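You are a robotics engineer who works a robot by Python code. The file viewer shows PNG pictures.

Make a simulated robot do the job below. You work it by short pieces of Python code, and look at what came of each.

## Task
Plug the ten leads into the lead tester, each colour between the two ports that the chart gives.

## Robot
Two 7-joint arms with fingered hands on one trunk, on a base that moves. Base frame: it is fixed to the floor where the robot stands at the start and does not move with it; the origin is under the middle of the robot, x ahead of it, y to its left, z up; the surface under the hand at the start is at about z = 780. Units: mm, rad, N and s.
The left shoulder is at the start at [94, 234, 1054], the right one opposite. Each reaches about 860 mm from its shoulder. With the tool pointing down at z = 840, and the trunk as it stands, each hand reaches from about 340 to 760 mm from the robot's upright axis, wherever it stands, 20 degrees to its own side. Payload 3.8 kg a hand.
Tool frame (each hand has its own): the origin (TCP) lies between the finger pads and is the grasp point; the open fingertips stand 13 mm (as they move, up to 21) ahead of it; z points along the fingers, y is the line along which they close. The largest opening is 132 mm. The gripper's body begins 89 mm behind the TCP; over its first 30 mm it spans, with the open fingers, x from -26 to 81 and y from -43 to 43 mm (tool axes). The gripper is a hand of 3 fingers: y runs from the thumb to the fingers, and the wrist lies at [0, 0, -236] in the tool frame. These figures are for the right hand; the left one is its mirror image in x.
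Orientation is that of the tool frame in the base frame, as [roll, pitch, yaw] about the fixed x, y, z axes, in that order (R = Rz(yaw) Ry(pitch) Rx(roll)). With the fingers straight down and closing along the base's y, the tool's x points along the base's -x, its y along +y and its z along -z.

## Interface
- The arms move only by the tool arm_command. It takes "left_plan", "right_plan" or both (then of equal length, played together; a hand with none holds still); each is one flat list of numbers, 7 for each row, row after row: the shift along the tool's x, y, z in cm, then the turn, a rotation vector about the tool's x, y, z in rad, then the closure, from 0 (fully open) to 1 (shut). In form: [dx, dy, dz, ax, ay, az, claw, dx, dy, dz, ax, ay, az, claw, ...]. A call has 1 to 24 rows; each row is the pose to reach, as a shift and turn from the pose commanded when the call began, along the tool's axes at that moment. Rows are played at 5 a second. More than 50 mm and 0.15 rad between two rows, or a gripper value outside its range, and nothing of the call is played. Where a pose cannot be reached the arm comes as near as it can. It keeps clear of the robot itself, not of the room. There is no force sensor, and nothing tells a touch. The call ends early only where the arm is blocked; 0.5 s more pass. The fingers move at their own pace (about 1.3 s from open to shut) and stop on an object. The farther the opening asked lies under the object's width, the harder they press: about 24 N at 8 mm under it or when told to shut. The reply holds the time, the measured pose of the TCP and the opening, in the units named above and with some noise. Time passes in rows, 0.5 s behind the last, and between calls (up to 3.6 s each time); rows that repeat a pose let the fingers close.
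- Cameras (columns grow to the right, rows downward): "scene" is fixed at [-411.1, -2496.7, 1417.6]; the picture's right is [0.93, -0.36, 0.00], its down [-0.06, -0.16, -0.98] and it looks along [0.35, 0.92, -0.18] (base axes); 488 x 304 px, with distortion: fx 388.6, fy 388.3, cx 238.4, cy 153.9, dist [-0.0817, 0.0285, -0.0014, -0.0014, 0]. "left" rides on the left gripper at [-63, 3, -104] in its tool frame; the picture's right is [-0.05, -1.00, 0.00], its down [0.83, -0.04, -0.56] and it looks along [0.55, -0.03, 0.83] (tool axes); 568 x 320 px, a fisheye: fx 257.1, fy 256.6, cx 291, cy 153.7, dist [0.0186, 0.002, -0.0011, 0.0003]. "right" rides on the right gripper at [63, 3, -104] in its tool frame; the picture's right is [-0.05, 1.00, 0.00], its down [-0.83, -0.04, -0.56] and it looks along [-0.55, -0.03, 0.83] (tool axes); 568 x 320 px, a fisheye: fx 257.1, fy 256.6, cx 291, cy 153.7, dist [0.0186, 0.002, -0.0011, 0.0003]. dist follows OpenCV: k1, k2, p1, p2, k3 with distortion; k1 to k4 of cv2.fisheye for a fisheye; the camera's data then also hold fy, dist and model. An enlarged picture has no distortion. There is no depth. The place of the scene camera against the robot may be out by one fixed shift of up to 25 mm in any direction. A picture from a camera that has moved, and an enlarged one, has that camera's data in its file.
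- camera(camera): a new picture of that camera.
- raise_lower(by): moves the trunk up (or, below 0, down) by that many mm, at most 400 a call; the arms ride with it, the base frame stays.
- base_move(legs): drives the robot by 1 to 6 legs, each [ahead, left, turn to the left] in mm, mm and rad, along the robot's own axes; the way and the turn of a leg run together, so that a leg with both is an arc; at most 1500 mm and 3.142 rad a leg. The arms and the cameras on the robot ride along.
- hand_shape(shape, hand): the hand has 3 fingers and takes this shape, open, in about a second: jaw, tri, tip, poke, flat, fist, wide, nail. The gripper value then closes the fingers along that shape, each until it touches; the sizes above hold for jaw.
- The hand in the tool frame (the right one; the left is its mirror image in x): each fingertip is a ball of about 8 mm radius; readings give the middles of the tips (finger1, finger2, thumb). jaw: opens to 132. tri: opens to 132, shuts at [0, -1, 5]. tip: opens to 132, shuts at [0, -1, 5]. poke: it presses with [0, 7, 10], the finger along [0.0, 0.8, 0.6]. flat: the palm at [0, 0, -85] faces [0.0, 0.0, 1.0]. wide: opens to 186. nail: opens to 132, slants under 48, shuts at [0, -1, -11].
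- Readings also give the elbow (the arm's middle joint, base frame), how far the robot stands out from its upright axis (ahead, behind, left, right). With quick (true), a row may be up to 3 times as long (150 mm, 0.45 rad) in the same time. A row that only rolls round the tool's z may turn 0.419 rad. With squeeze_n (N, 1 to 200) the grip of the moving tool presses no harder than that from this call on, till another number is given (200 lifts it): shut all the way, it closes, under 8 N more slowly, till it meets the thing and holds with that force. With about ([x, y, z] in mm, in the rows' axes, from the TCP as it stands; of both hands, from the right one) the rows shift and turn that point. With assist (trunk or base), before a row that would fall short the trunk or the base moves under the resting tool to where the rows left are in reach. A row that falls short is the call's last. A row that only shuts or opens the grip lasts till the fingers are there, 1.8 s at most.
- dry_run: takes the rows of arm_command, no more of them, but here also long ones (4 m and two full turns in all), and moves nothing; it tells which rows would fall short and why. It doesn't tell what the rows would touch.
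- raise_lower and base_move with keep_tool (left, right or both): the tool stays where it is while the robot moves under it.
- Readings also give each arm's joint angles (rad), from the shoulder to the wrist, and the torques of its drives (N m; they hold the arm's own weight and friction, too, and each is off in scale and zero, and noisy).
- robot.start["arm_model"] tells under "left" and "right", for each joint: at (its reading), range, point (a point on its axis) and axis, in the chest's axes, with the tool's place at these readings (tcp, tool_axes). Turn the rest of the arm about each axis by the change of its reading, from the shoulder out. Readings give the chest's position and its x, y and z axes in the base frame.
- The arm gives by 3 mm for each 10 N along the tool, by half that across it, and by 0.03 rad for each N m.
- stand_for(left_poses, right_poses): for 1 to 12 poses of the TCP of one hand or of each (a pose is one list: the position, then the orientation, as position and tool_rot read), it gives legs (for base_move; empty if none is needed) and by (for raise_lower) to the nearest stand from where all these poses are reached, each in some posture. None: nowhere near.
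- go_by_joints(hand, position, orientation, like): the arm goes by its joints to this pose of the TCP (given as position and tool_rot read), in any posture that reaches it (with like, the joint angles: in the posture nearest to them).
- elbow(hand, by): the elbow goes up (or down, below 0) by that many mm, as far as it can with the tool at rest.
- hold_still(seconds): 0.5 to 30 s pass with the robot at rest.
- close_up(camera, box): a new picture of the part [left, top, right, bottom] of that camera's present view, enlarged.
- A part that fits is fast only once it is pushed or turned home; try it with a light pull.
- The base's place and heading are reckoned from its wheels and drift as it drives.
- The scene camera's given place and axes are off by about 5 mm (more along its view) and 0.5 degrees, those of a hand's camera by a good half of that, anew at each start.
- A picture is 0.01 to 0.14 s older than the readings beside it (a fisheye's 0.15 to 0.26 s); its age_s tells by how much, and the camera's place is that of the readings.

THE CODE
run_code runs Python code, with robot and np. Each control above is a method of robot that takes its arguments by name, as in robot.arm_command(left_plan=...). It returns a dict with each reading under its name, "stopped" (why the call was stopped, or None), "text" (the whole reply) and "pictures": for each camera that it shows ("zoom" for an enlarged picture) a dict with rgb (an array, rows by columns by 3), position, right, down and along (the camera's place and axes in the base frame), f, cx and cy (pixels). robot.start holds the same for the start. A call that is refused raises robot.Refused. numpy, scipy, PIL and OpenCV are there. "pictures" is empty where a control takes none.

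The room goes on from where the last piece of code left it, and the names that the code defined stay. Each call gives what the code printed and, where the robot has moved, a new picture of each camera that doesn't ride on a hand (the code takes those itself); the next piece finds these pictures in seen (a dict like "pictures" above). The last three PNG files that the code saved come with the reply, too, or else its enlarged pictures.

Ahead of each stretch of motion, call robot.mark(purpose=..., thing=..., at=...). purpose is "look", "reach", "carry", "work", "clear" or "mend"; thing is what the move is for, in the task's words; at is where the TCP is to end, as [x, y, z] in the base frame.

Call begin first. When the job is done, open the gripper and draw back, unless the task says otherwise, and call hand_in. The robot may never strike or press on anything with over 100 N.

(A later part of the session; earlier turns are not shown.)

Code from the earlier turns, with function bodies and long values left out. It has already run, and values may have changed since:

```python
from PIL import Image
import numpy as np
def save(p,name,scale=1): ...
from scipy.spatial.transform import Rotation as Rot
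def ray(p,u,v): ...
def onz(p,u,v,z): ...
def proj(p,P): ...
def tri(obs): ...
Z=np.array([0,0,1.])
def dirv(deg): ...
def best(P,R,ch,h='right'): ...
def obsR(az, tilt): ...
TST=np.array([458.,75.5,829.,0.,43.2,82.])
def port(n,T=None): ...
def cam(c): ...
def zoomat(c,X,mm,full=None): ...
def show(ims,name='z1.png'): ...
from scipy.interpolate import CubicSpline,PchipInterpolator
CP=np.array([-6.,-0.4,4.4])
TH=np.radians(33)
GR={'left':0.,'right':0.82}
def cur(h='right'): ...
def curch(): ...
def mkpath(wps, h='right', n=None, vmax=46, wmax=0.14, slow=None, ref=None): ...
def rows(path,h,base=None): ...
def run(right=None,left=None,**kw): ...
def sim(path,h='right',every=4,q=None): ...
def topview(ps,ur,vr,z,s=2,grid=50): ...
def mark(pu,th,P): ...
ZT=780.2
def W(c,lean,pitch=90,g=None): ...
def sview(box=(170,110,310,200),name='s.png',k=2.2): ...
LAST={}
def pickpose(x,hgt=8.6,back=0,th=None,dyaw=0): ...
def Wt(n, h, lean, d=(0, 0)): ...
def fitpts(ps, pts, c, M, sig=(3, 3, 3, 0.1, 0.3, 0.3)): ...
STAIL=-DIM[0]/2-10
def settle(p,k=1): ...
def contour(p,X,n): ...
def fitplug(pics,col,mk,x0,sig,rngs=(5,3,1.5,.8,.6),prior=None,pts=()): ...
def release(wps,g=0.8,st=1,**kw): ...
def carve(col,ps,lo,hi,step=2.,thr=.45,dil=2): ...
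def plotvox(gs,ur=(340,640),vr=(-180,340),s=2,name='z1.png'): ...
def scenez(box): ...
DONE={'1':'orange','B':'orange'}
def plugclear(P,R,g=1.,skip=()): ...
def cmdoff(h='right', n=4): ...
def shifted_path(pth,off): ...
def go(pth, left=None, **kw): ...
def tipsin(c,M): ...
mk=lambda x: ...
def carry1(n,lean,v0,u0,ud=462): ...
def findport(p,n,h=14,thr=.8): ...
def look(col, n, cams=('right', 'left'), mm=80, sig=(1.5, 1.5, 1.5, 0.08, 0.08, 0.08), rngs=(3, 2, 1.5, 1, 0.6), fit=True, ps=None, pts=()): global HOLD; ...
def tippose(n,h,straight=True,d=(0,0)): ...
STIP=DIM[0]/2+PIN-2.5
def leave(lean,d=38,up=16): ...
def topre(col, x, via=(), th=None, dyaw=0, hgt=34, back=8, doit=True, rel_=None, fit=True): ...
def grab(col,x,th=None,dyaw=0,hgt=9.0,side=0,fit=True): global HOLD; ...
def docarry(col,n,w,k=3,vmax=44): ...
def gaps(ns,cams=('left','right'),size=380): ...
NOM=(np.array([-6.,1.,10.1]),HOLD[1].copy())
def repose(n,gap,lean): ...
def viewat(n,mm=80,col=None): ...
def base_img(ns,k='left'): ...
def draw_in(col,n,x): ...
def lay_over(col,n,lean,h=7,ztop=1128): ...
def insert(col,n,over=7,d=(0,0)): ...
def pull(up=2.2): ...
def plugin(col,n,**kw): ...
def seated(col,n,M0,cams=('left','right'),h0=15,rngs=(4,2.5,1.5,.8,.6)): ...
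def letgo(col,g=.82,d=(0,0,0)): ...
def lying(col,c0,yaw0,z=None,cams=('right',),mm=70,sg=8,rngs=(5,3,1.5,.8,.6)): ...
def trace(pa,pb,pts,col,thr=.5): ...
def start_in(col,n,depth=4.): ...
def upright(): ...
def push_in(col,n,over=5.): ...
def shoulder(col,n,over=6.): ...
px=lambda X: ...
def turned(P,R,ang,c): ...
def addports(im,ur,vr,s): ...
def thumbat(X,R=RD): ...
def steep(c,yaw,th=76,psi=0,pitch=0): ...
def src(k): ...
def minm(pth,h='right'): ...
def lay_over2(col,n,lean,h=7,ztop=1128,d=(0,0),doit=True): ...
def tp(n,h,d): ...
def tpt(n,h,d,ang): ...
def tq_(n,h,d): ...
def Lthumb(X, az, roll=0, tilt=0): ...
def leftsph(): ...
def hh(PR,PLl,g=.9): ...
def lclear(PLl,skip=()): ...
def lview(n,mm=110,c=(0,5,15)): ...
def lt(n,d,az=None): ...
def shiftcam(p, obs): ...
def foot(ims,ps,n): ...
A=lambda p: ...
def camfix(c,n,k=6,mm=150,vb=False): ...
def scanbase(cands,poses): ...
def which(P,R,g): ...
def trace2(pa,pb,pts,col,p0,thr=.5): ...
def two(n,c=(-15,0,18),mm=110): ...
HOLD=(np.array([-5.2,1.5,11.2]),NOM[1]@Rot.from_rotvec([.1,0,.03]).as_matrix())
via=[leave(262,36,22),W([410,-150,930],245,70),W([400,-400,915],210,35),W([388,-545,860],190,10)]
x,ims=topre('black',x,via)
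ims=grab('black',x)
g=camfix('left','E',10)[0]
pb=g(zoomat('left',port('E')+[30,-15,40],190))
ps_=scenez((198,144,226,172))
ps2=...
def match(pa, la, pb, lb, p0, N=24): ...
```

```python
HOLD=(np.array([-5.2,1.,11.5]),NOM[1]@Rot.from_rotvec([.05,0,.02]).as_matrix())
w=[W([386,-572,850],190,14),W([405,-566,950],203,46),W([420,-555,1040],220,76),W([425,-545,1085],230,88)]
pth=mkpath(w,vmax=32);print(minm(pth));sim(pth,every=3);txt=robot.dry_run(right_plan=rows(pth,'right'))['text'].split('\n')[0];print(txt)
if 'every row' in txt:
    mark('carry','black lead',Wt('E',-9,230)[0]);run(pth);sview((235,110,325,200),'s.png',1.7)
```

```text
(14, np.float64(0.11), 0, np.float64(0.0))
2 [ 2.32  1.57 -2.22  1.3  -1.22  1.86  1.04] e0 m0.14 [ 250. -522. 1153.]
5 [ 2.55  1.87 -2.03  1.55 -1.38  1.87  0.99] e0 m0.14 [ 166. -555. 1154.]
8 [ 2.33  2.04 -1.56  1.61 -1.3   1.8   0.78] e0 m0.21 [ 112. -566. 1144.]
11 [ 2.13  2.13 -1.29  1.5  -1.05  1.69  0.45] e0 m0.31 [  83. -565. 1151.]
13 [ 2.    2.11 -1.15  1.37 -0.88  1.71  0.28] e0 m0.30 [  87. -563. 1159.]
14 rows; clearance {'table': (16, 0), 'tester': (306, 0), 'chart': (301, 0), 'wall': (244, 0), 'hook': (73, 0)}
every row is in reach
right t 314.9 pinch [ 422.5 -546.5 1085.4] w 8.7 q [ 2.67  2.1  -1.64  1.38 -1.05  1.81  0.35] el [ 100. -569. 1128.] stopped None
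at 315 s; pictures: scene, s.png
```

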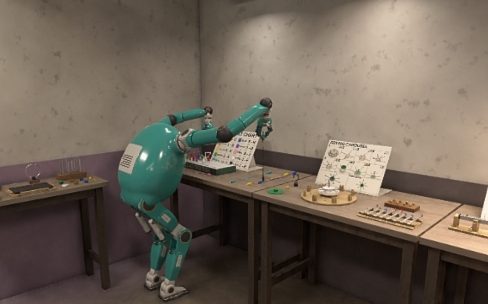

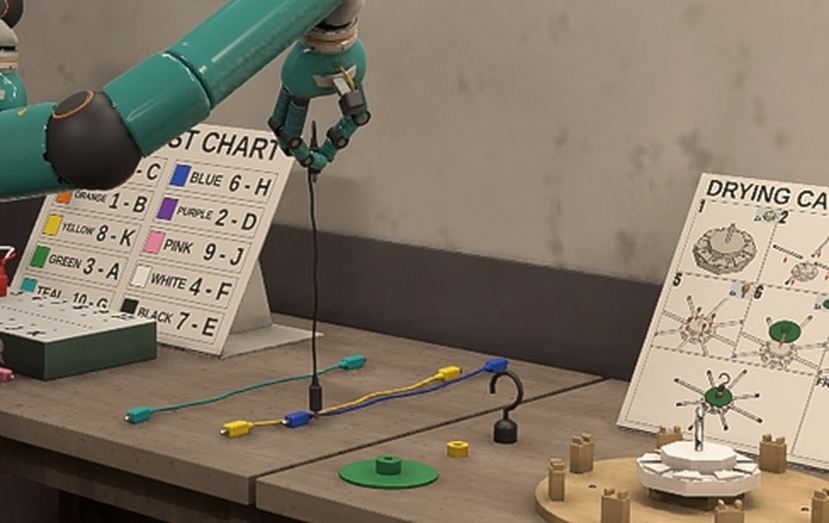

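```python
def glide(w,v=42,Tr=5.3):
    D=[(*cur(),GR['right'])]+mkpath(w,n=300);X=np.array([p+R@CP for p,R,g in D]);s=np.r_[0,np.cumsum(np.linalg.norm(np.diff(X,axis=0),axis=1))];L=s[-1]
    N=int(np.ceil(max(L/v,Tr)+Tr));v=L/(N-Tr);t=np.arange(1,N+1.)
    F=lambda t:np.where(t<Tr,v*t**2/(2*Tr),v*(t-Tr/2))*(t>0);sk=F(t)-F(t-(N-Tr))
    return [D[int(np.clip(np.searchsorted(s,k),1,300))] for k in sk]
w=[W([428,-520,1122],233,90),W([435,-400,1146],236,90),W([438,-172,1150],238,90)]
pth=glide(w);print(len(pth),minm(pth));txt=robot.dry_run(right_plan=rows(pth,'right'))['text'].split('\n')[0];print(txt)
if 'every row' in txt:
    run(pth);sview((205,140,255,180),'s.png',1.6)
```

```text
15 (15, np.float64(0.2), 2, np.float64(0.0))
every row is in reach
right t 319.0 pinch [ 440.6 -171.  1149.8] w 7.4 q [ 2.58  1.59 -1.27  1.96 -0.94  1.42  1.3 ] el [ 226. -513. 1210.] stopped None
at 319 s; pictures: scene, s.png
```

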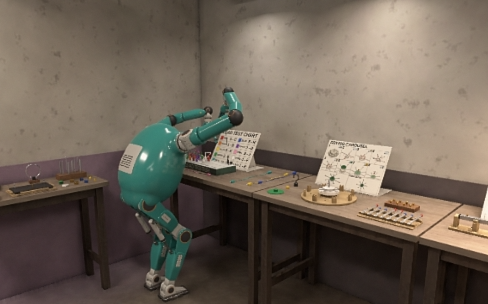

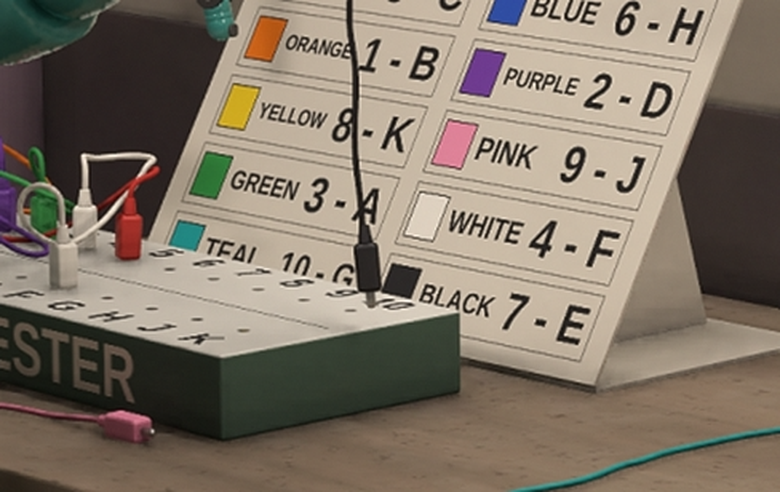

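```python
ps_=scenez((205,140,255,180));ps2=dict(ps_);ps2['position']=ps_['position']+[1.7,-1.3,3.2];save(ps_,'s.png',1.6)
pr=cam('right');save(pr,'z1.png',1.6);pl=cam('left');save(pl,'z2.png',1.6)
```

```text
at 322 s; pictures: s.png, z1.png, z2.png
```

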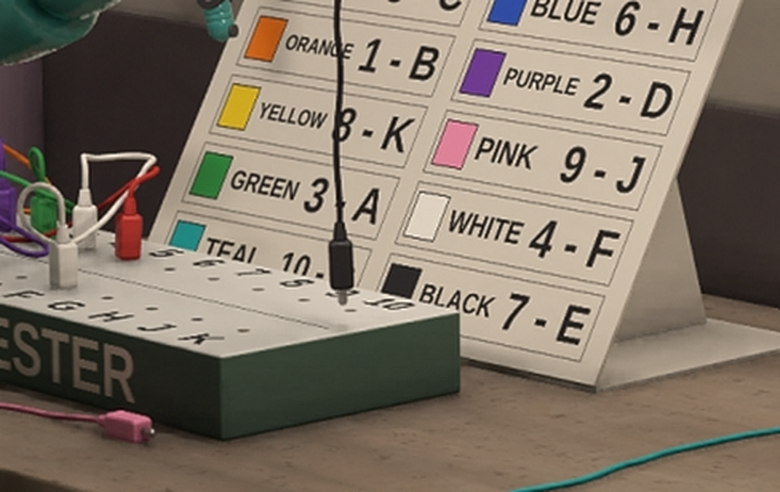

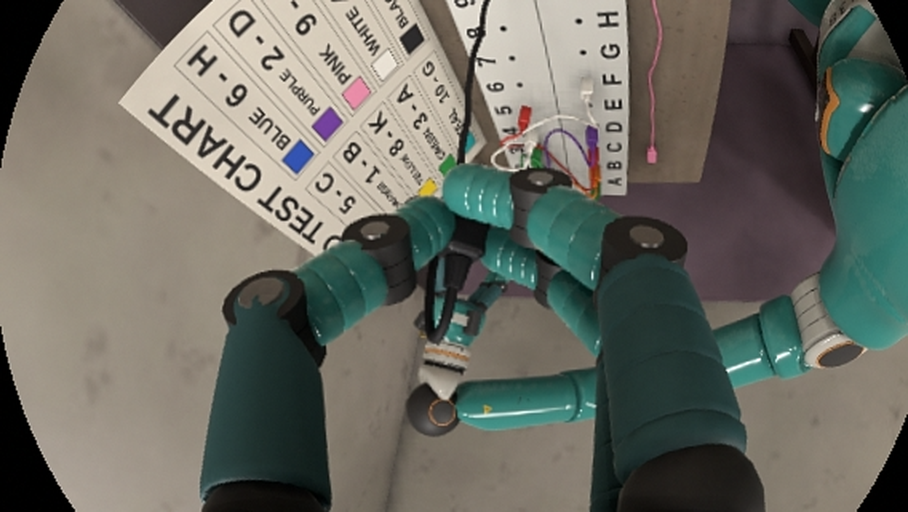

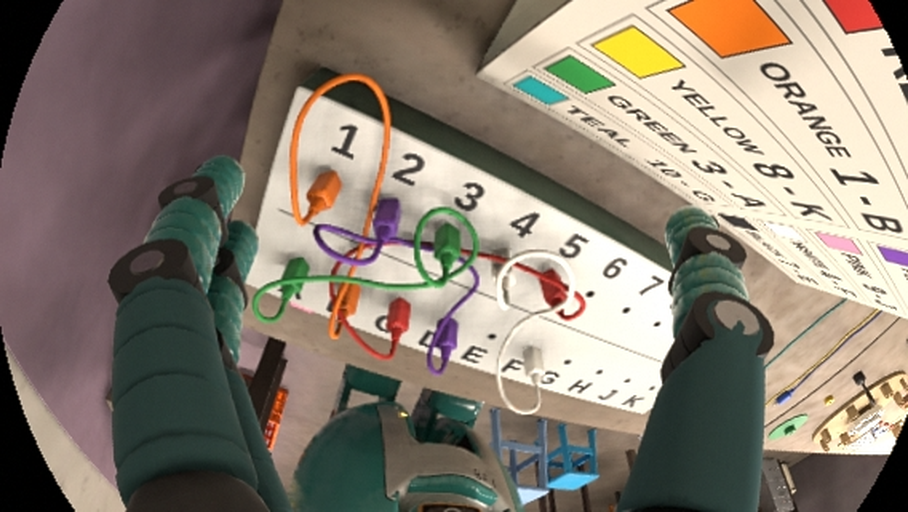

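```python
d=(-41,2)
w=[W([438,-155,1128],238,90),W([436,-110,1075],236,90),W([420,-45,1015],230,90),W([385,50,950],220,90),Wt('E',50,215,d),Wt('E',6,215,d)]
pth=settle(mkpath(w,vmax=29,slow=3),2);sim(pth,every=0);print(minm(pth),[plugclear(*a) for a in pth[-9:]],min(hh(a,cur('left'))[0] for a in pth))
print([plugclear(*Wt('E',2,215+14*k,(-41*(1-k),2*(1-k)))) for k in(0,.25,.5,.75,1)],plugclear(*Wt('E',-9.6,229)))
txt=robot.dry_run(right_plan=rows(pth[::-2][::-1],'right'))['text'].split('\n')[0];print(txt)
if 'every row' in txt:
    go(pth);pa,pb=two('E',(-20,0,22),120);ims=look('black','E',ps=[pa,pb],sig=(2,2,2,.1,.1,.1));show(ims);sview((195,140,245,180),'s.png',1.6)
```

```text
19 rows; clearance {'table': (68, 16), 'tester': (17, 16), 'chart': (229, 18), 'wall': (388, 0), 'hook': (377, 6)}
(19, np.float64(0.15), 8, np.float64(0.0)) [(75, 'F'), (61, 'F'), (53, 'F'), (38, 'F'), (30, 'F'), (26, 'F'), (23, 'F'), (23, 'F'), (23, 'F')] 224.2
[(21, 'F'), (13, 'F'), (8, 'F'), (8, 'F'), (6, 'F')] (6, 'F')
every row is in reach
right t 325.8 pinch [374.2  90.  868.5] w 7.4 q [ 2.41  0.64 -1.62  2.3  -2.04  1.1   2.83] el [ 393. -261. 1178.] stopped None
ports seen 6 7 dlt [ 0.2 -0.4  0. ]
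black E loc [] d [ 0.6  1.3 -0.6] [-4.3 -2.  -1.1] (92, 110) tip-port [-40.8  -0.    6.3] tilt [-2.  -0.2] hold [-4.8 -0.3 12.2] [0.53 0.2  0.82]
at 326 s; pictures: scene, z1.png, s.png
```

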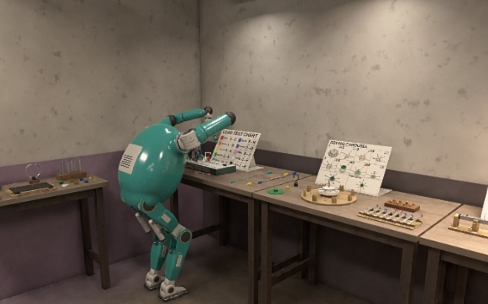

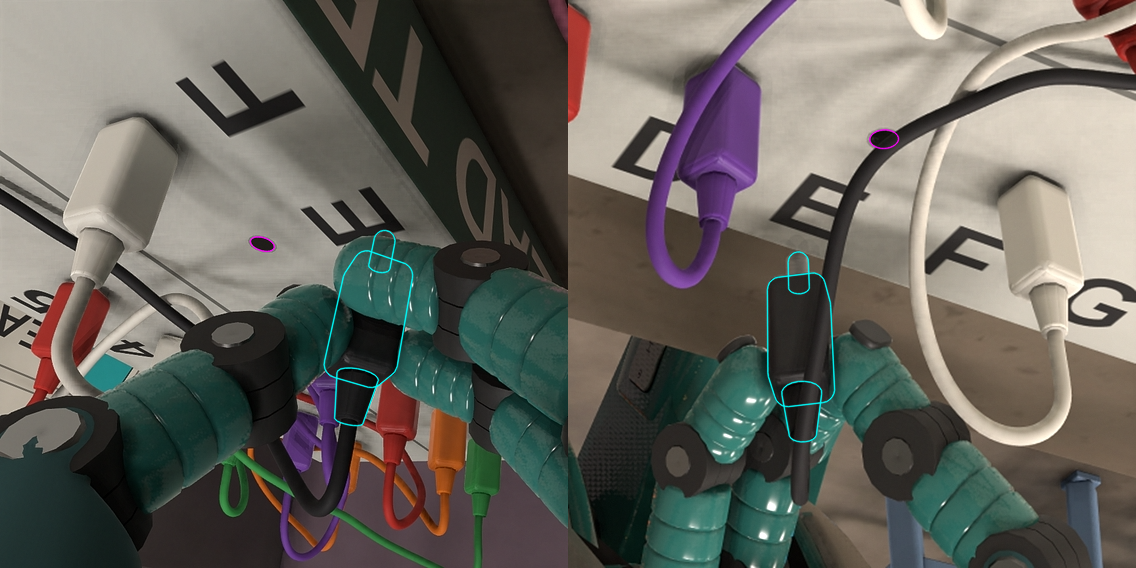

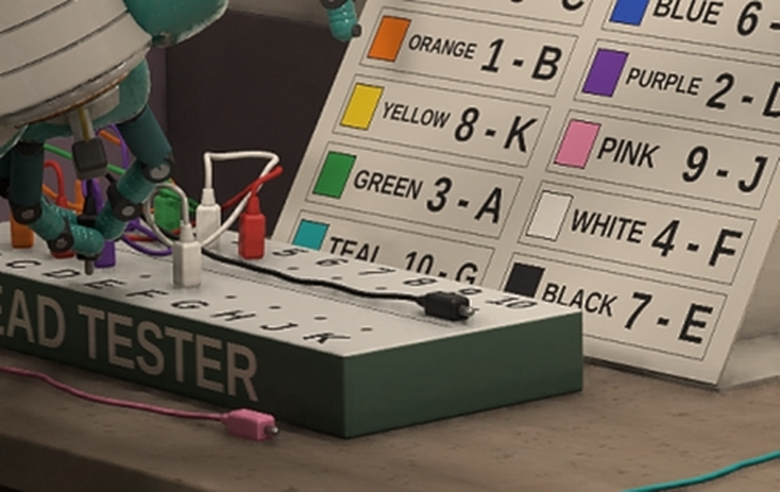

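```python
mark('work','black lead',tpt('E',-9.6,(0,0),14)[0])
pth=[tpt('E',4,(-38,2),0),tpt('E',2.5,(-31,2),2),tpt('E',2,(-22,2),5),tpt('E',2,(-13,1),9),tpt('E',2,(-5,0),12)]+[tpt('E',2,(0,0),14)]*3
print([plugclear(*a) for a in pth],plugclear(*tpt('E',-9.6,(0,0),14)),minm(pth));go(pth)
pa,pb=two('E',(0,0,16),80);ims=look('black','E',ps=[pa,pb],sig=(1.5,1.5,1.5,.08,.08,.08));show(foot(ims,(pa,pb),'E'));show([pa['rgb'],pb['rgb']],'z2.png')
```

```text
[(23, 'F'), (16, 'F'), (11, 'F'), (8, 'F'), (8, 'F'), (7, 'F'), (7, 'F'), (7, 'F')] (7, 'F') (8, np.float64(0.21), 0, np.float64(0.0))
right t 327.5 pinch [413.6  90.  863.9] w 7.4 q [ 2.39  0.76 -1.71  2.21 -2.02  0.83  2.42] el [ 396. -305. 1174.] stopped None
ports seen 3 7 dlt [ 0.8 -0.3  0.6]
black E loc [] d [-1.7  0.3 -0.3] [1.3 4.8 3.4] (83, 113) tip-port [2.2 1.7 4.2] tilt [5.5 1.9] hold [-5.7 -1.  10.9] [0.49 0.12 0.86]
t face 232.08593261140686
at 328 s; pictures: scene, z1.png, z2.png
```

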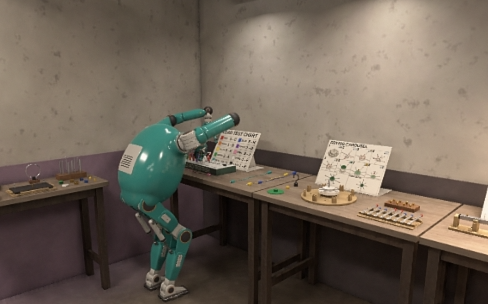

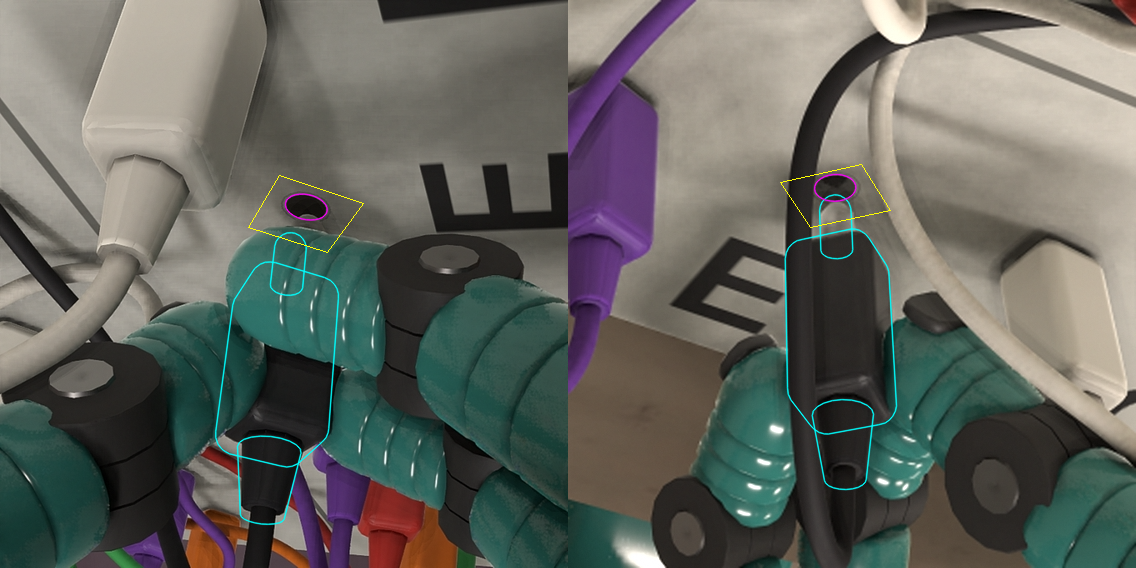

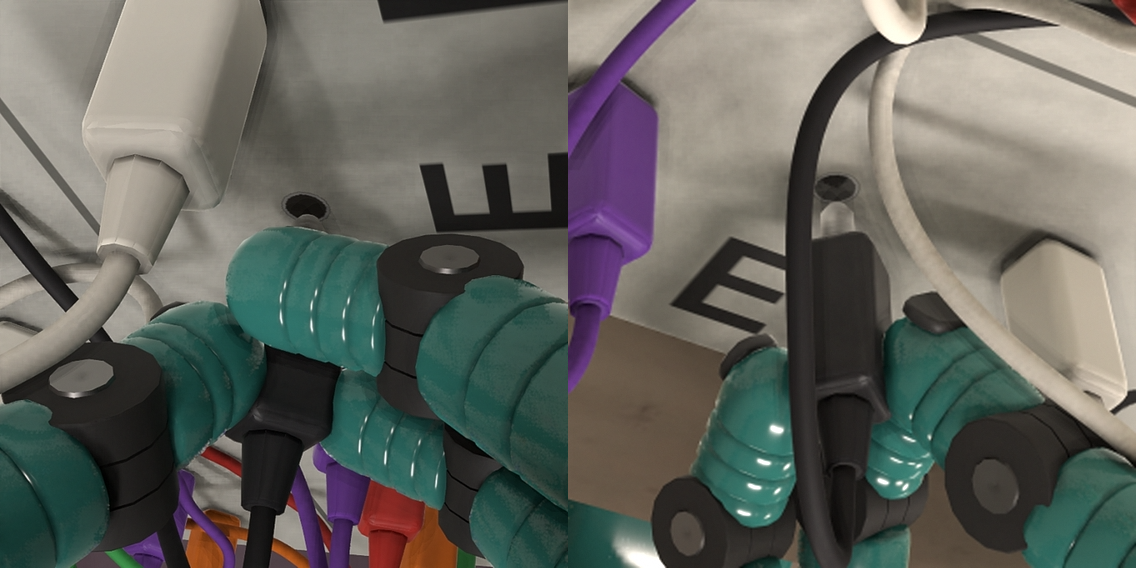

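```python
print(STIP,STAIL)
a_=np.array([.53,.2,.82]);M_=HOLD[1];v_=np.cross(M_[:,0],a_/np.linalg.norm(a_));HOLD=(np.array([-4.8,-.3,12.2]),Rot.from_rotvec(v_).as_matrix()@M_)
P,R=cur();c,M=fitpts([pa,pb],[(0,STIP-2.5,309,231),(1,STIP-2.5,269,216),(0,STAIL,263,505),(1,STAIL,276,470)],P+R@HOLD[0]+LAST['dlt'],R@HOLD[1],sig=(2,2,2,.01,.1,.1))
HOLD=(R.T@(c-P-LAST['dlt']),R.T@M)
ims=look('black','E',ps=[pa,pb],sig=(.5,.5,.5,.06,.02,.02),rngs=(1,.6));show(foot(ims,(pa,pb),'E'))
```

```text
20.95 -23.85
pts fit [ 1.1 -0.2  1.8] [0.  0.5 2.1]
black E loc [] d [-1.3  0.  -0.3] [-1.2  0.3 -0.5] (84, 103) tip-port [-0.8 -0.3  2.6] tilt [ 1.7 -0.3] hold [-3.9  0.4 11.1] [0.53 0.17 0.83]
t face 233.201293937101
at 328 s; pictures: z1.png
```

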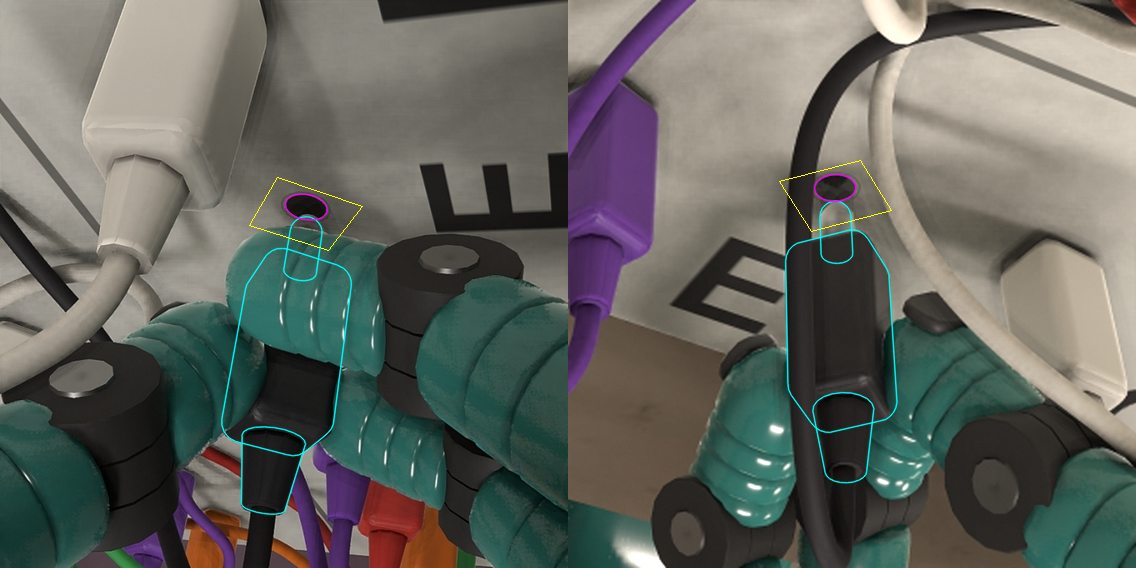

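```python
ims=start_in('black','E',depth=4.5);show(ims)
```

```text
right t 328.9 pinch [414.9  89.7 857.9] w 5.8 q [ 2.37  0.77 -1.71  2.19 -2.    0.81  2.39] el [ 393. -305. 1168.] stopped None
start: lag [-0.4 -0.4  1.2] F [-0.5 -2.   6.5]
black E [(7, [-0.9, -0.6, -0.1]), (3, [0.4, -1.3, 0.3])] gap 6.97 off [ 0.  -0.1] tilt [2.8 0.4] (81, 105)
tips in plug frame (a,side,top): [[0.3, 11.3, 16.4], [-5.7, -13.8, 4.3], [-5.6, 11.9, 4.2]]
at 329 s; pictures: scene, z1.png
```

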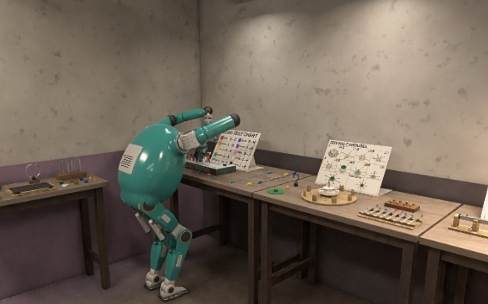

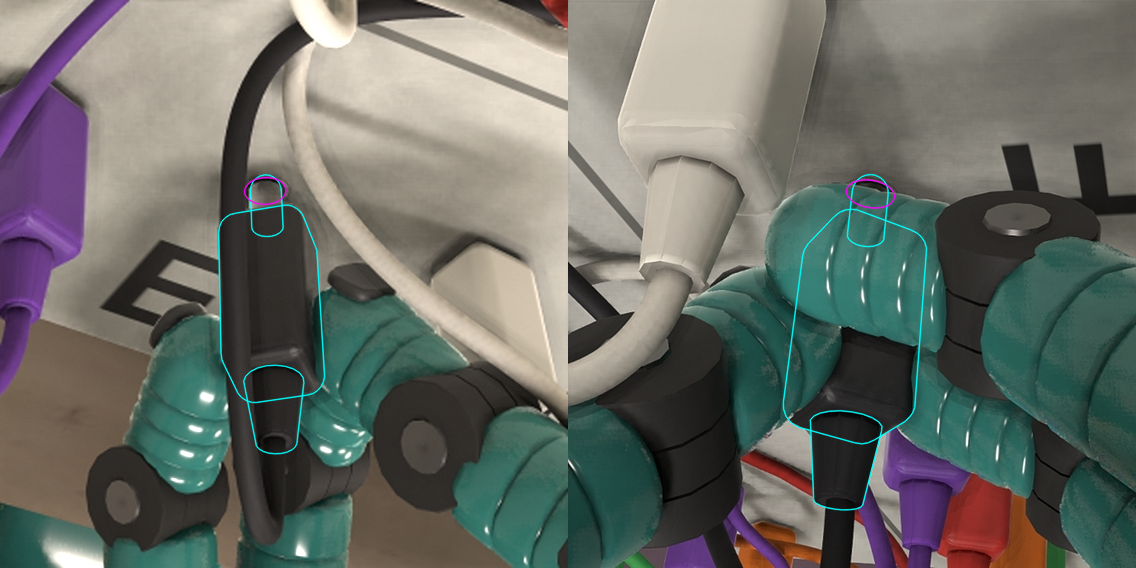

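```python
ims=push_in('black','E',over=6.5);show(ims);show(base_img(['E','F','D']),'z2.png')
```

```text
e [1.3 0.2 0. ] off [ 1.5 -0.6 -1.1]
right t 330.6 pinch [416.8  89.4 850.3] w 5.4 q [ 2.36  0.77 -1.73  2.19 -2.04  0.8   2.42] el [ 393. -304. 1165.] stopped None
F [ 0.3 -1.9 15.2]
black E [(7, [-0.7, -0.7, 0.3]), (3, [1.3, 0.0, 1.0])] gap -0.13 off [-0.5  1. ] tilt [2.  2.3] (67, 102)
tips in plug frame (a,side,top): [[-0.2, 10.6, 16.1], [-5.4, -12.4, -0.1], [-6.5, 11.8, 4.1]]
at 331 s; pictures: scene, z1.png, z2.png
```

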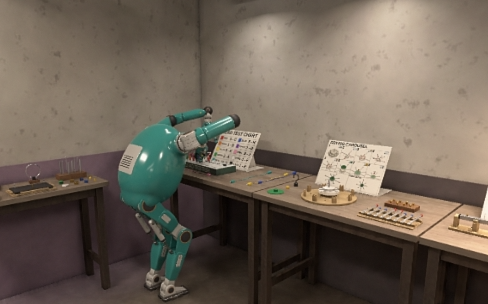

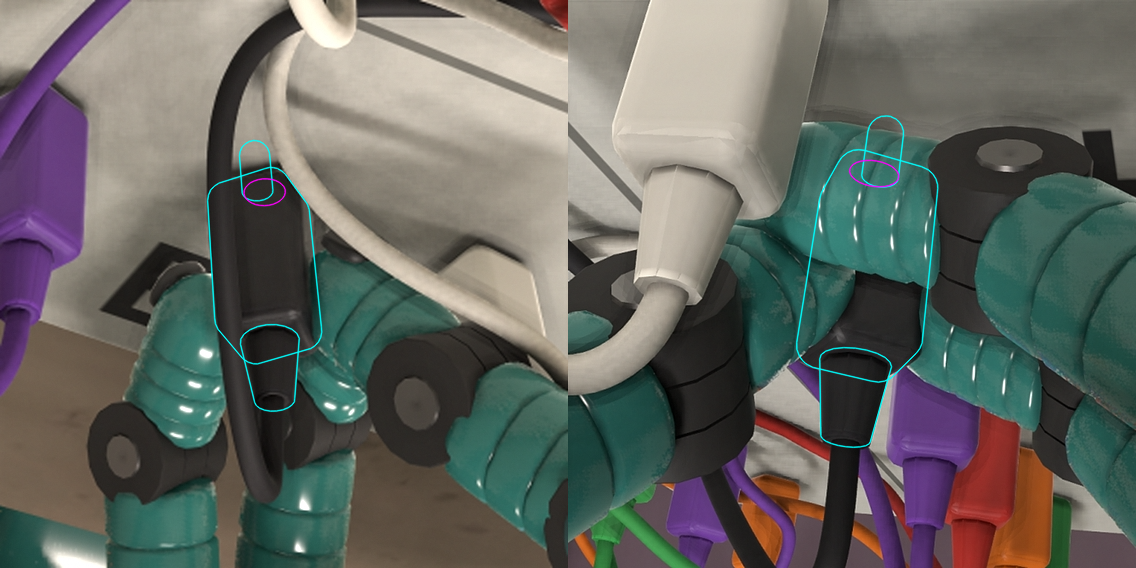

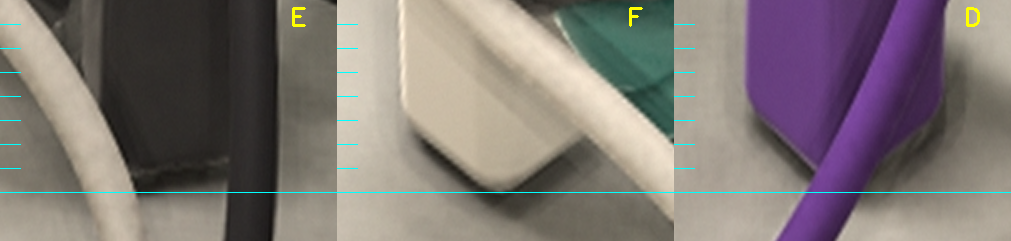

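```python
DONE['E']='black'
ps_=scenez((205,150,245,178));save(ps_,'z1.png',2)
```

```text
at 331 s; pictures: z1.png
```

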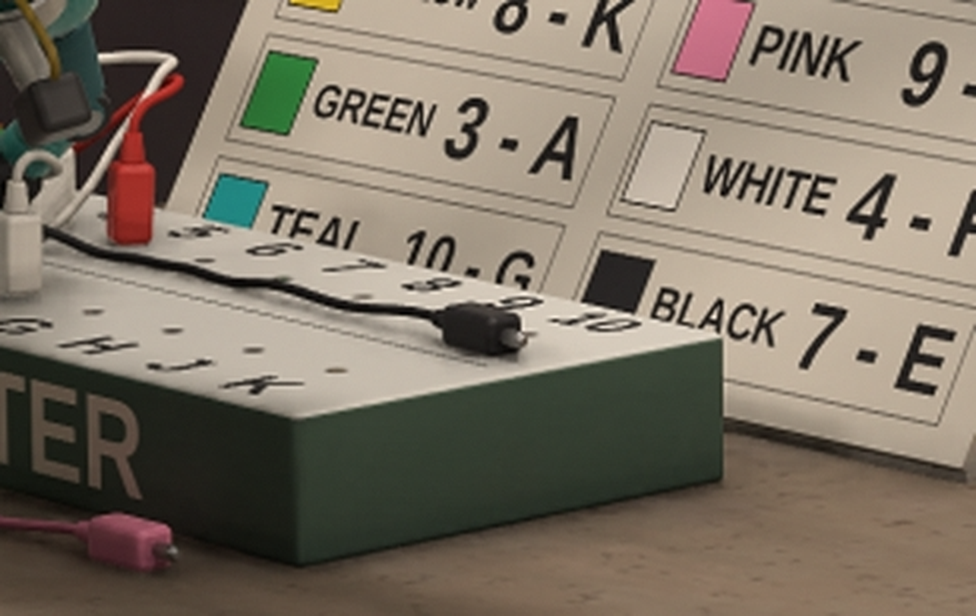

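```python
def scplug(tip,tail,z,k=2,box=(205,150,245,178)):
    ps_=scenez(box);ps2=dict(ps_);ps2['position']=ps_['position']+[1.6,-1.3,3.15]
    a=onz(ps2,tip[0]/k,tip[1]/k,z);b=onz(ps2,tail[0]/k,tail[1]/k,z);dv=a-b;x=np.r_[(a[:2]+b[:2])/2,z-1 if z>800 else 787.4,np.degrees(np.arctan2(dv[1],dv[0]))%360];print(np.round(x,1),'len',round(np.linalg.norm(dv),1));return x
def topre2(col,x,via,wl=None,hgt=34,back=8):
    pre=pickpose(x,hgt,back);p_=mkpath(list(via)+[(*pre,.83)],slow=6);pth=settle(p_,2);sim(pth,every=0);pl_=None
    if wl: pl_=settle(mkpath(wl,'left',n=len(p_)),2);print('left',minm(pl_,'left'),lclear(pl_[-1]),min(hh(a,b)[0] for a,b in zip(pth,pl_)))
    print([plugclear(*a) for a in pth[:3]],min(plugclear(*a)[0] for a in pth[3:]),plugclear(*pickpose(x,9),.85))
    txt=robot.dry_run(right_plan=rows(pth[::-2][::-1]+[(*pickpose(x,9),.83)],'right'))['text'].split('\n')[0];print(txt)
    if 'every row' not in txt: return None,None
    mark('reach',col+' lead',pickpose(x,9)[0]);go(pth,pl_)
    return lying(col,x,x[3],z=x[2],mm=85,sg=10)
x2=scplug((524,341),(427,316),TST[2]+7)
letgo('black');P,R=cur()
via=[(P+dirv(225)*8+Z*14,R),(P+dirv(213)*26+Z*36,R),W([385,45,940],238,75),W([450,-50,925],(238+x2[3])/2,28)]
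x2,ims=topre2('black',x2,via,[(np.array([590,175,965.]),obsR(45,.08),0.)])
if ims: show(ims+[zoomat('left',[460,50,850],220)['rgb']])
```

```text
[ 470.9 -123.4  837.6  267.7] len 50.9
right t 332.3 pinch [418.7  89.1 849.8] w 26.1 q [ 2.37  0.76 -1.72  2.19 -2.02  0.8   2.4 ] el [ 393. -303. 1166.] stopped None
17 rows; clearance {'table': (69, 0), 'tester': (17, 0), 'chart': (109, 14), 'wall': (321, 11), 'hook': (418, 0)}
left (17, np.float64(0.27), 0, np.float64(0.0)) ((np.float64(86.7), '2'), {'table': 171, 'tester': 119, 'chart': 39}) 74.8
[(7, 'E'), (29, 'F'), (55, 'F')] 65 (53, 'F')
every row is in reach
right t 335.9 pinch [ 473.4 -110.2  864.9] w 22.5 q [ 2.51  0.23 -2.15  1.33 -1.1   1.87  0.96] el [ 376. -133. 1168.] stopped None
left t 335.9 pinch [594.7 179.9 958.9] w 132.1 q [ 2.11  1.05 -1.2   1.3  -1.35  1.81 -0.02] el [ 373.  367. 1128.] stopped None
black [ 470.5 -126.4  837.5  262.9] (64, 103)
at 336 s; pictures: scene, z1.png
```

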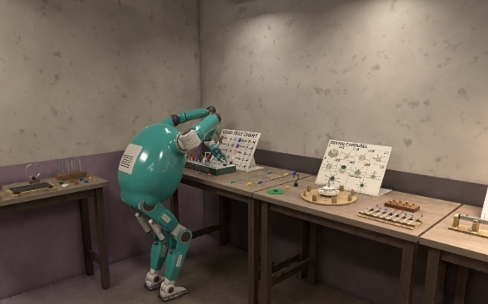

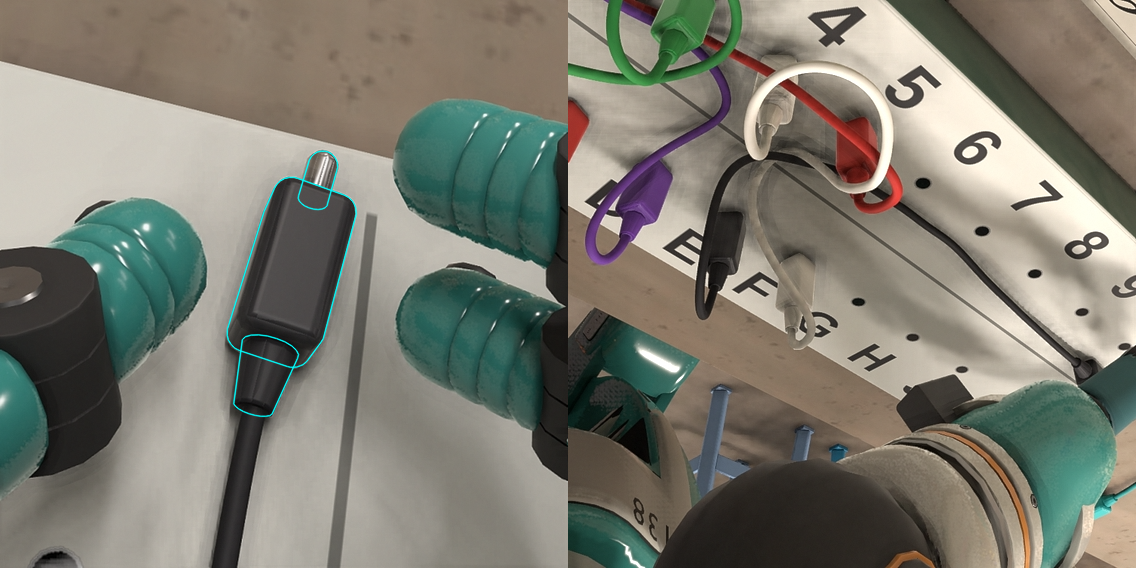

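```python
ims=grab('black',x2);print(LAST['gripok'],HOLD[0]);show(ims,'z2.png')
HOLD=(np.array([-4.8,1.5,11.3]),NOM[1]@Rot.from_rotvec([.08,0,.03]).as_matrix())
lean=243
w=[W([474,-105,895],262,20),W([485,-30,990],255,60),W([505,55,1045],246,88),W([540,62,995],lean,90),W([522,32,935],lean,90),Wt('7',35,lean),Wt('7',6,lean)]
pth=mkpath(w,vmax=40,wmax=.145,slow=3);sim(pth,every=0);print(minm(pth),[plugclear(*a) for a in pth[-7:]],min(hh(a,cur('left'))[0] for a in pth))
```

```text
right t 337.0 pinch [ 472.2 -121.5  840.3] w 19.6 q [ 2.45  0.24 -2.18  1.3  -1.08  1.86  1.  ] el [ 384. -143. 1149.] stopped None
err [-0.9  2.1 -0.7]
right t 338.5 pinch [ 470.9 -120.9  838.9] w 11.2 q [ 2.45  0.23 -2.18  1.29 -1.08  1.86  1.  ] el [ 385. -137. 1145.] stopped None
[[11.7, 0.5, -0.1], [-11.8, 14.8, 5.4], [-0.1, -7.6, 0.0]] gap 9.8
black shift(a,side,top) [-0.9  0.7 -0.1] rot deg [-5.   0.1  3.1] (16, 32)
tips in plug frame (a,side,top): [[1.2, 8.8, 17.7], [-4.6, -13.0, 1.0], [-6.0, 12.3, 5.9]]
True [-5.73402503  2.90573645  8.9905179 ]
20 rows; clearance {'table': (61, 0), 'tester': (10, 0), 'chart': (108, 0), 'wall': (287, 12), 'hook': (319, 19)}
(20, np.float64(0.22), 0, np.float64(0.0)) [(97, '5'), (74, '5'), (72, '5'), (67, 'F'), (61, 'F'), (58, 'F'), (56, 'F')] 94.7
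at 339 s; pictures: scene, z2.png
```

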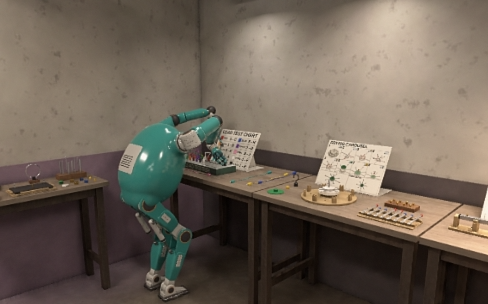

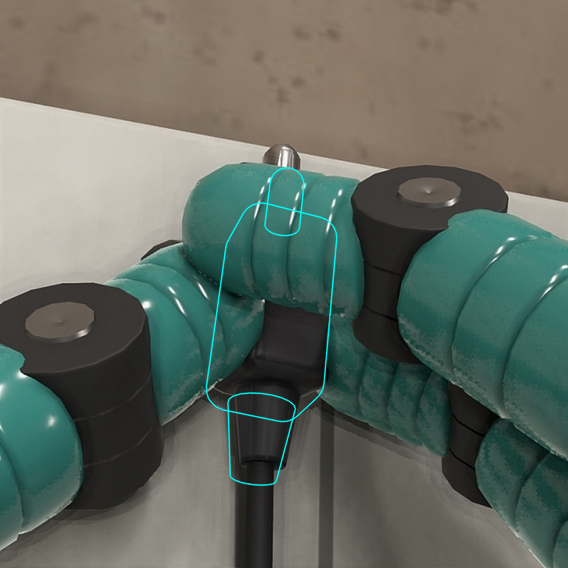

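```python
HOLD=(np.array([-4.3,2.3,11.8]),HOLD[1])
if docarry('black','7',w,vmax=40):
    pa,pb=two('7',(0,0,18),85);ims=look('black','7',ps=[pa,pb],sig=(2,2,2,.1,.1,.1));show(foot(ims,(pa,pb),'7'));save(zoomat('left',[470,60,860],230),'z2.png',1.3);sview((190,135,240,178),'s.png',1.6)
```

```text
22 rows; clearance {'table': (61, 0), 'tester': (10, 0), 'chart': (108, 0), 'wall': (287, 12), 'hook': (317, 21)}
every row is in reach
right t 343.1 pinch [497.3   4.6 868.9] w 8.5 q [ 2.37  1.04 -1.84  1.97 -1.28  0.6   1.23] el [ 365. -388. 1175.] stopped None
ports seen 6 5 dlt [ 1.3 -0.9  1. ]
black 7 loc [] d [-0.1 -0.6  0.1] [ 1.7 -1.3  2.5] (112, 124) tip-port [-0.2 -2.4  7.5] tilt [ 1.3 -2. ] hold [-4.5  2.8 11.7] [0.56 0.14 0.82]
t face 240.68616745452562
at 343 s; pictures: scene, z1.png, z2.png, s.png
```

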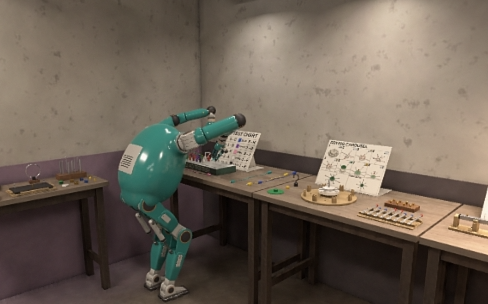

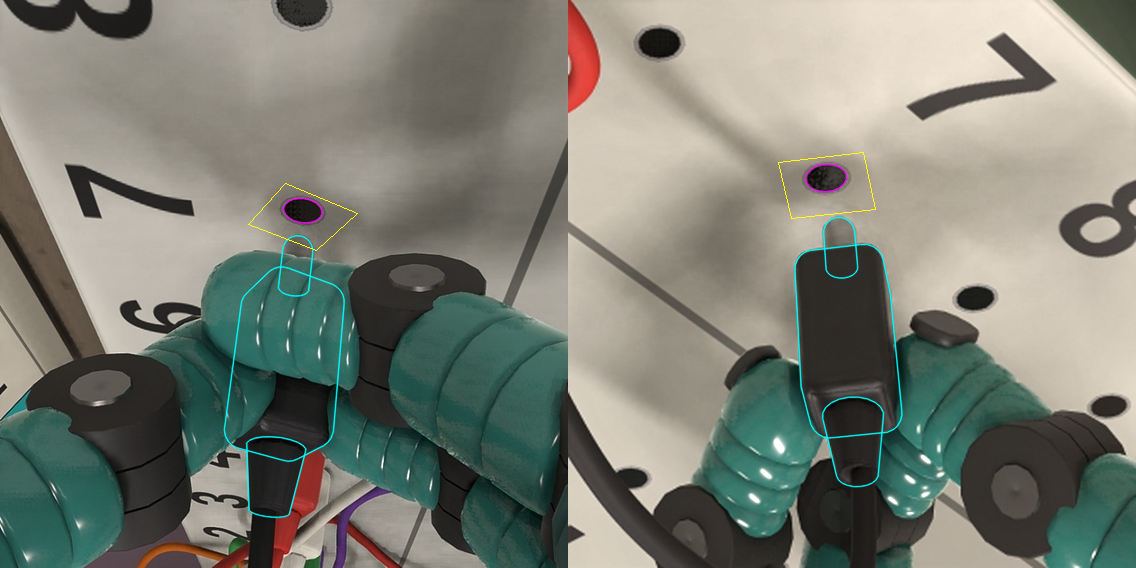

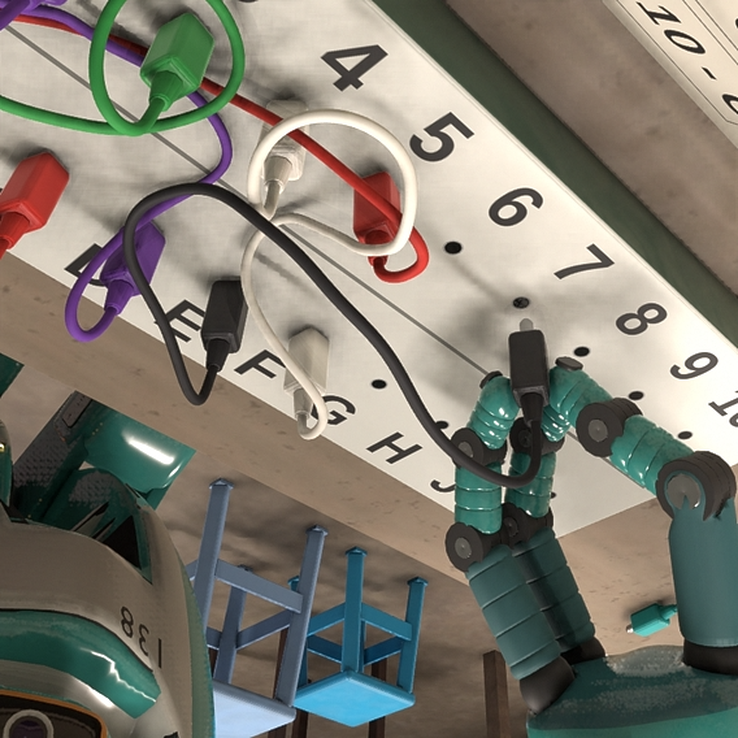

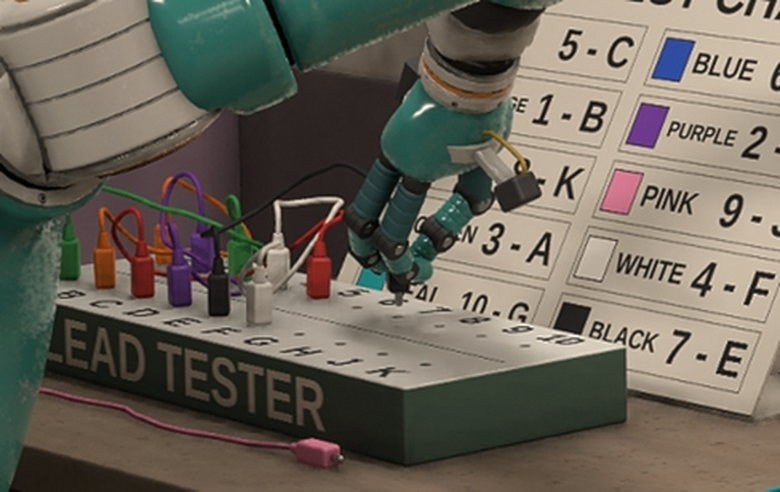

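```python
ims=start_in('black','7',depth=4.5)
if LAST['seat'][0]<8:
    ims=push_in('black','7',over=6.5)
show(ims);show(base_img(['7','E','F','5']),'z2.png')
```

```text
right t 344.7 pinch [499.3   6.3 858.1] w 7.5 q [ 2.31  1.05 -1.82  1.95 -1.26  0.56  1.18] el [ 367. -393. 1160.] stopped None
start: lag [1.1 0.4 1.2] F [-0.4 -1.7  4.6]
black 7 [(3, [-0.3, 0.2, 1.5]), (5, [1.5, -1.1, 0.8])] gap 6.74 off [-0.2  0.1] tilt [-3.1 -0.3] (95, 107)
tips in plug frame (a,side,top): [[0.1, 12.9, 15.7], [-6.9, -11.7, 5.0], [-7.2, 13.5, 1.9]]
e [-1.5 -0.1  0. ] off [ 0.5 -0.1 -1.7]
right t 346.2 pinch [498.2   4.8 850.7] w 8.1 q [ 2.3   1.04 -1.84  1.96 -1.29  0.55  1.19] el [ 370. -392. 1155.] stopped None
F [ 1.  -3.  10.3]
black 7 [(3, [0.2, 0.1, 1.2]), (5, [1.0, -0.1, 0.3])] gap -0.14 off [0.  0.1] tilt [-0.9  0.5] (90, 126)
tips in plug frame (a,side,top): [[0.9, 12.1, 16.4], [-6.4, -12.3, 5.3], [-5.9, 13.0, 2.5]]
at 346 s; pictures: scene, z1.png, z2.png
```

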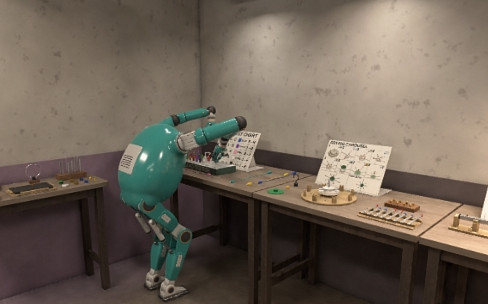

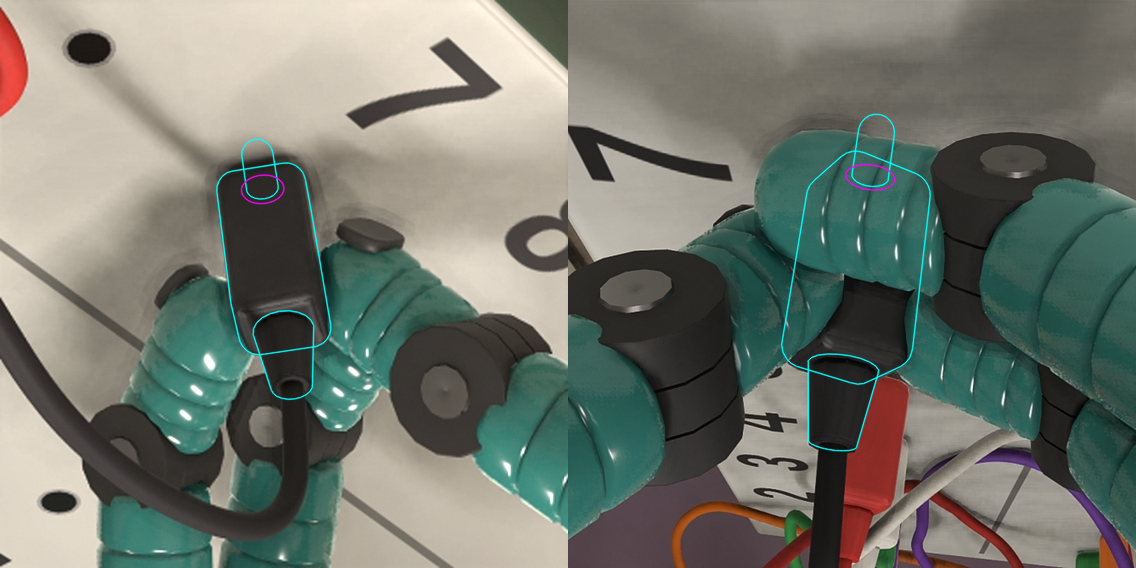

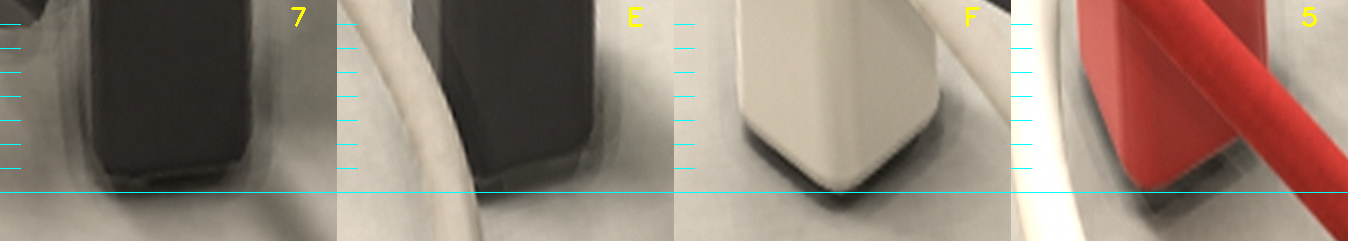

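```python
DONE['7']='black'
pl=zoomat('left',[420,-480,787],260);im=topview([pl],(320,500),(-560,-440),ZT+4,5,20);Image.fromarray(im).save('z1.png')
ps_=scenez((250,165,285,190));save(ps_,'s.png',2)
ch=curch()
for yaw in(175,180,185,190):
    for th in(33,37): 
        b=best(*pickpose([437,-509,787.4,yaw],9,0,np.radians(th)),ch);b2=best(*pickpose([437,-509,787.4,yaw],30,8,np.radians(th)),ch);print(yaw,th,b and (np.round(b[0][0],2),round(b[0][2],2)),b2 and round(b2[0][2],2))
print(TH)
```

```text
175 33 [] []
175 37 [] []
180 33 [] []
180 37 (array([ 1.95,  1.03, -2.34,  0.62, -0.81,  2.  ,  0.96]), np.float64(0.01)) []
185 33 [] []
185 37 (array([ 1.98,  1.05, -2.32,  0.72, -0.88,  1.96,  0.96]), np.float64(0.05)) 0.01
190 33 (array([ 1.97,  0.98, -2.36,  0.69, -0.91,  1.99,  0.88]), np.float64(0.02)) []
190 37 (array([ 2.01,  1.06, -2.3 ,  0.81, -0.95,  1.93,  0.96]), np.float64(0.08)) 0.04
0.5759586531581288
at 346 s; pictures: z1.png, s.png
```

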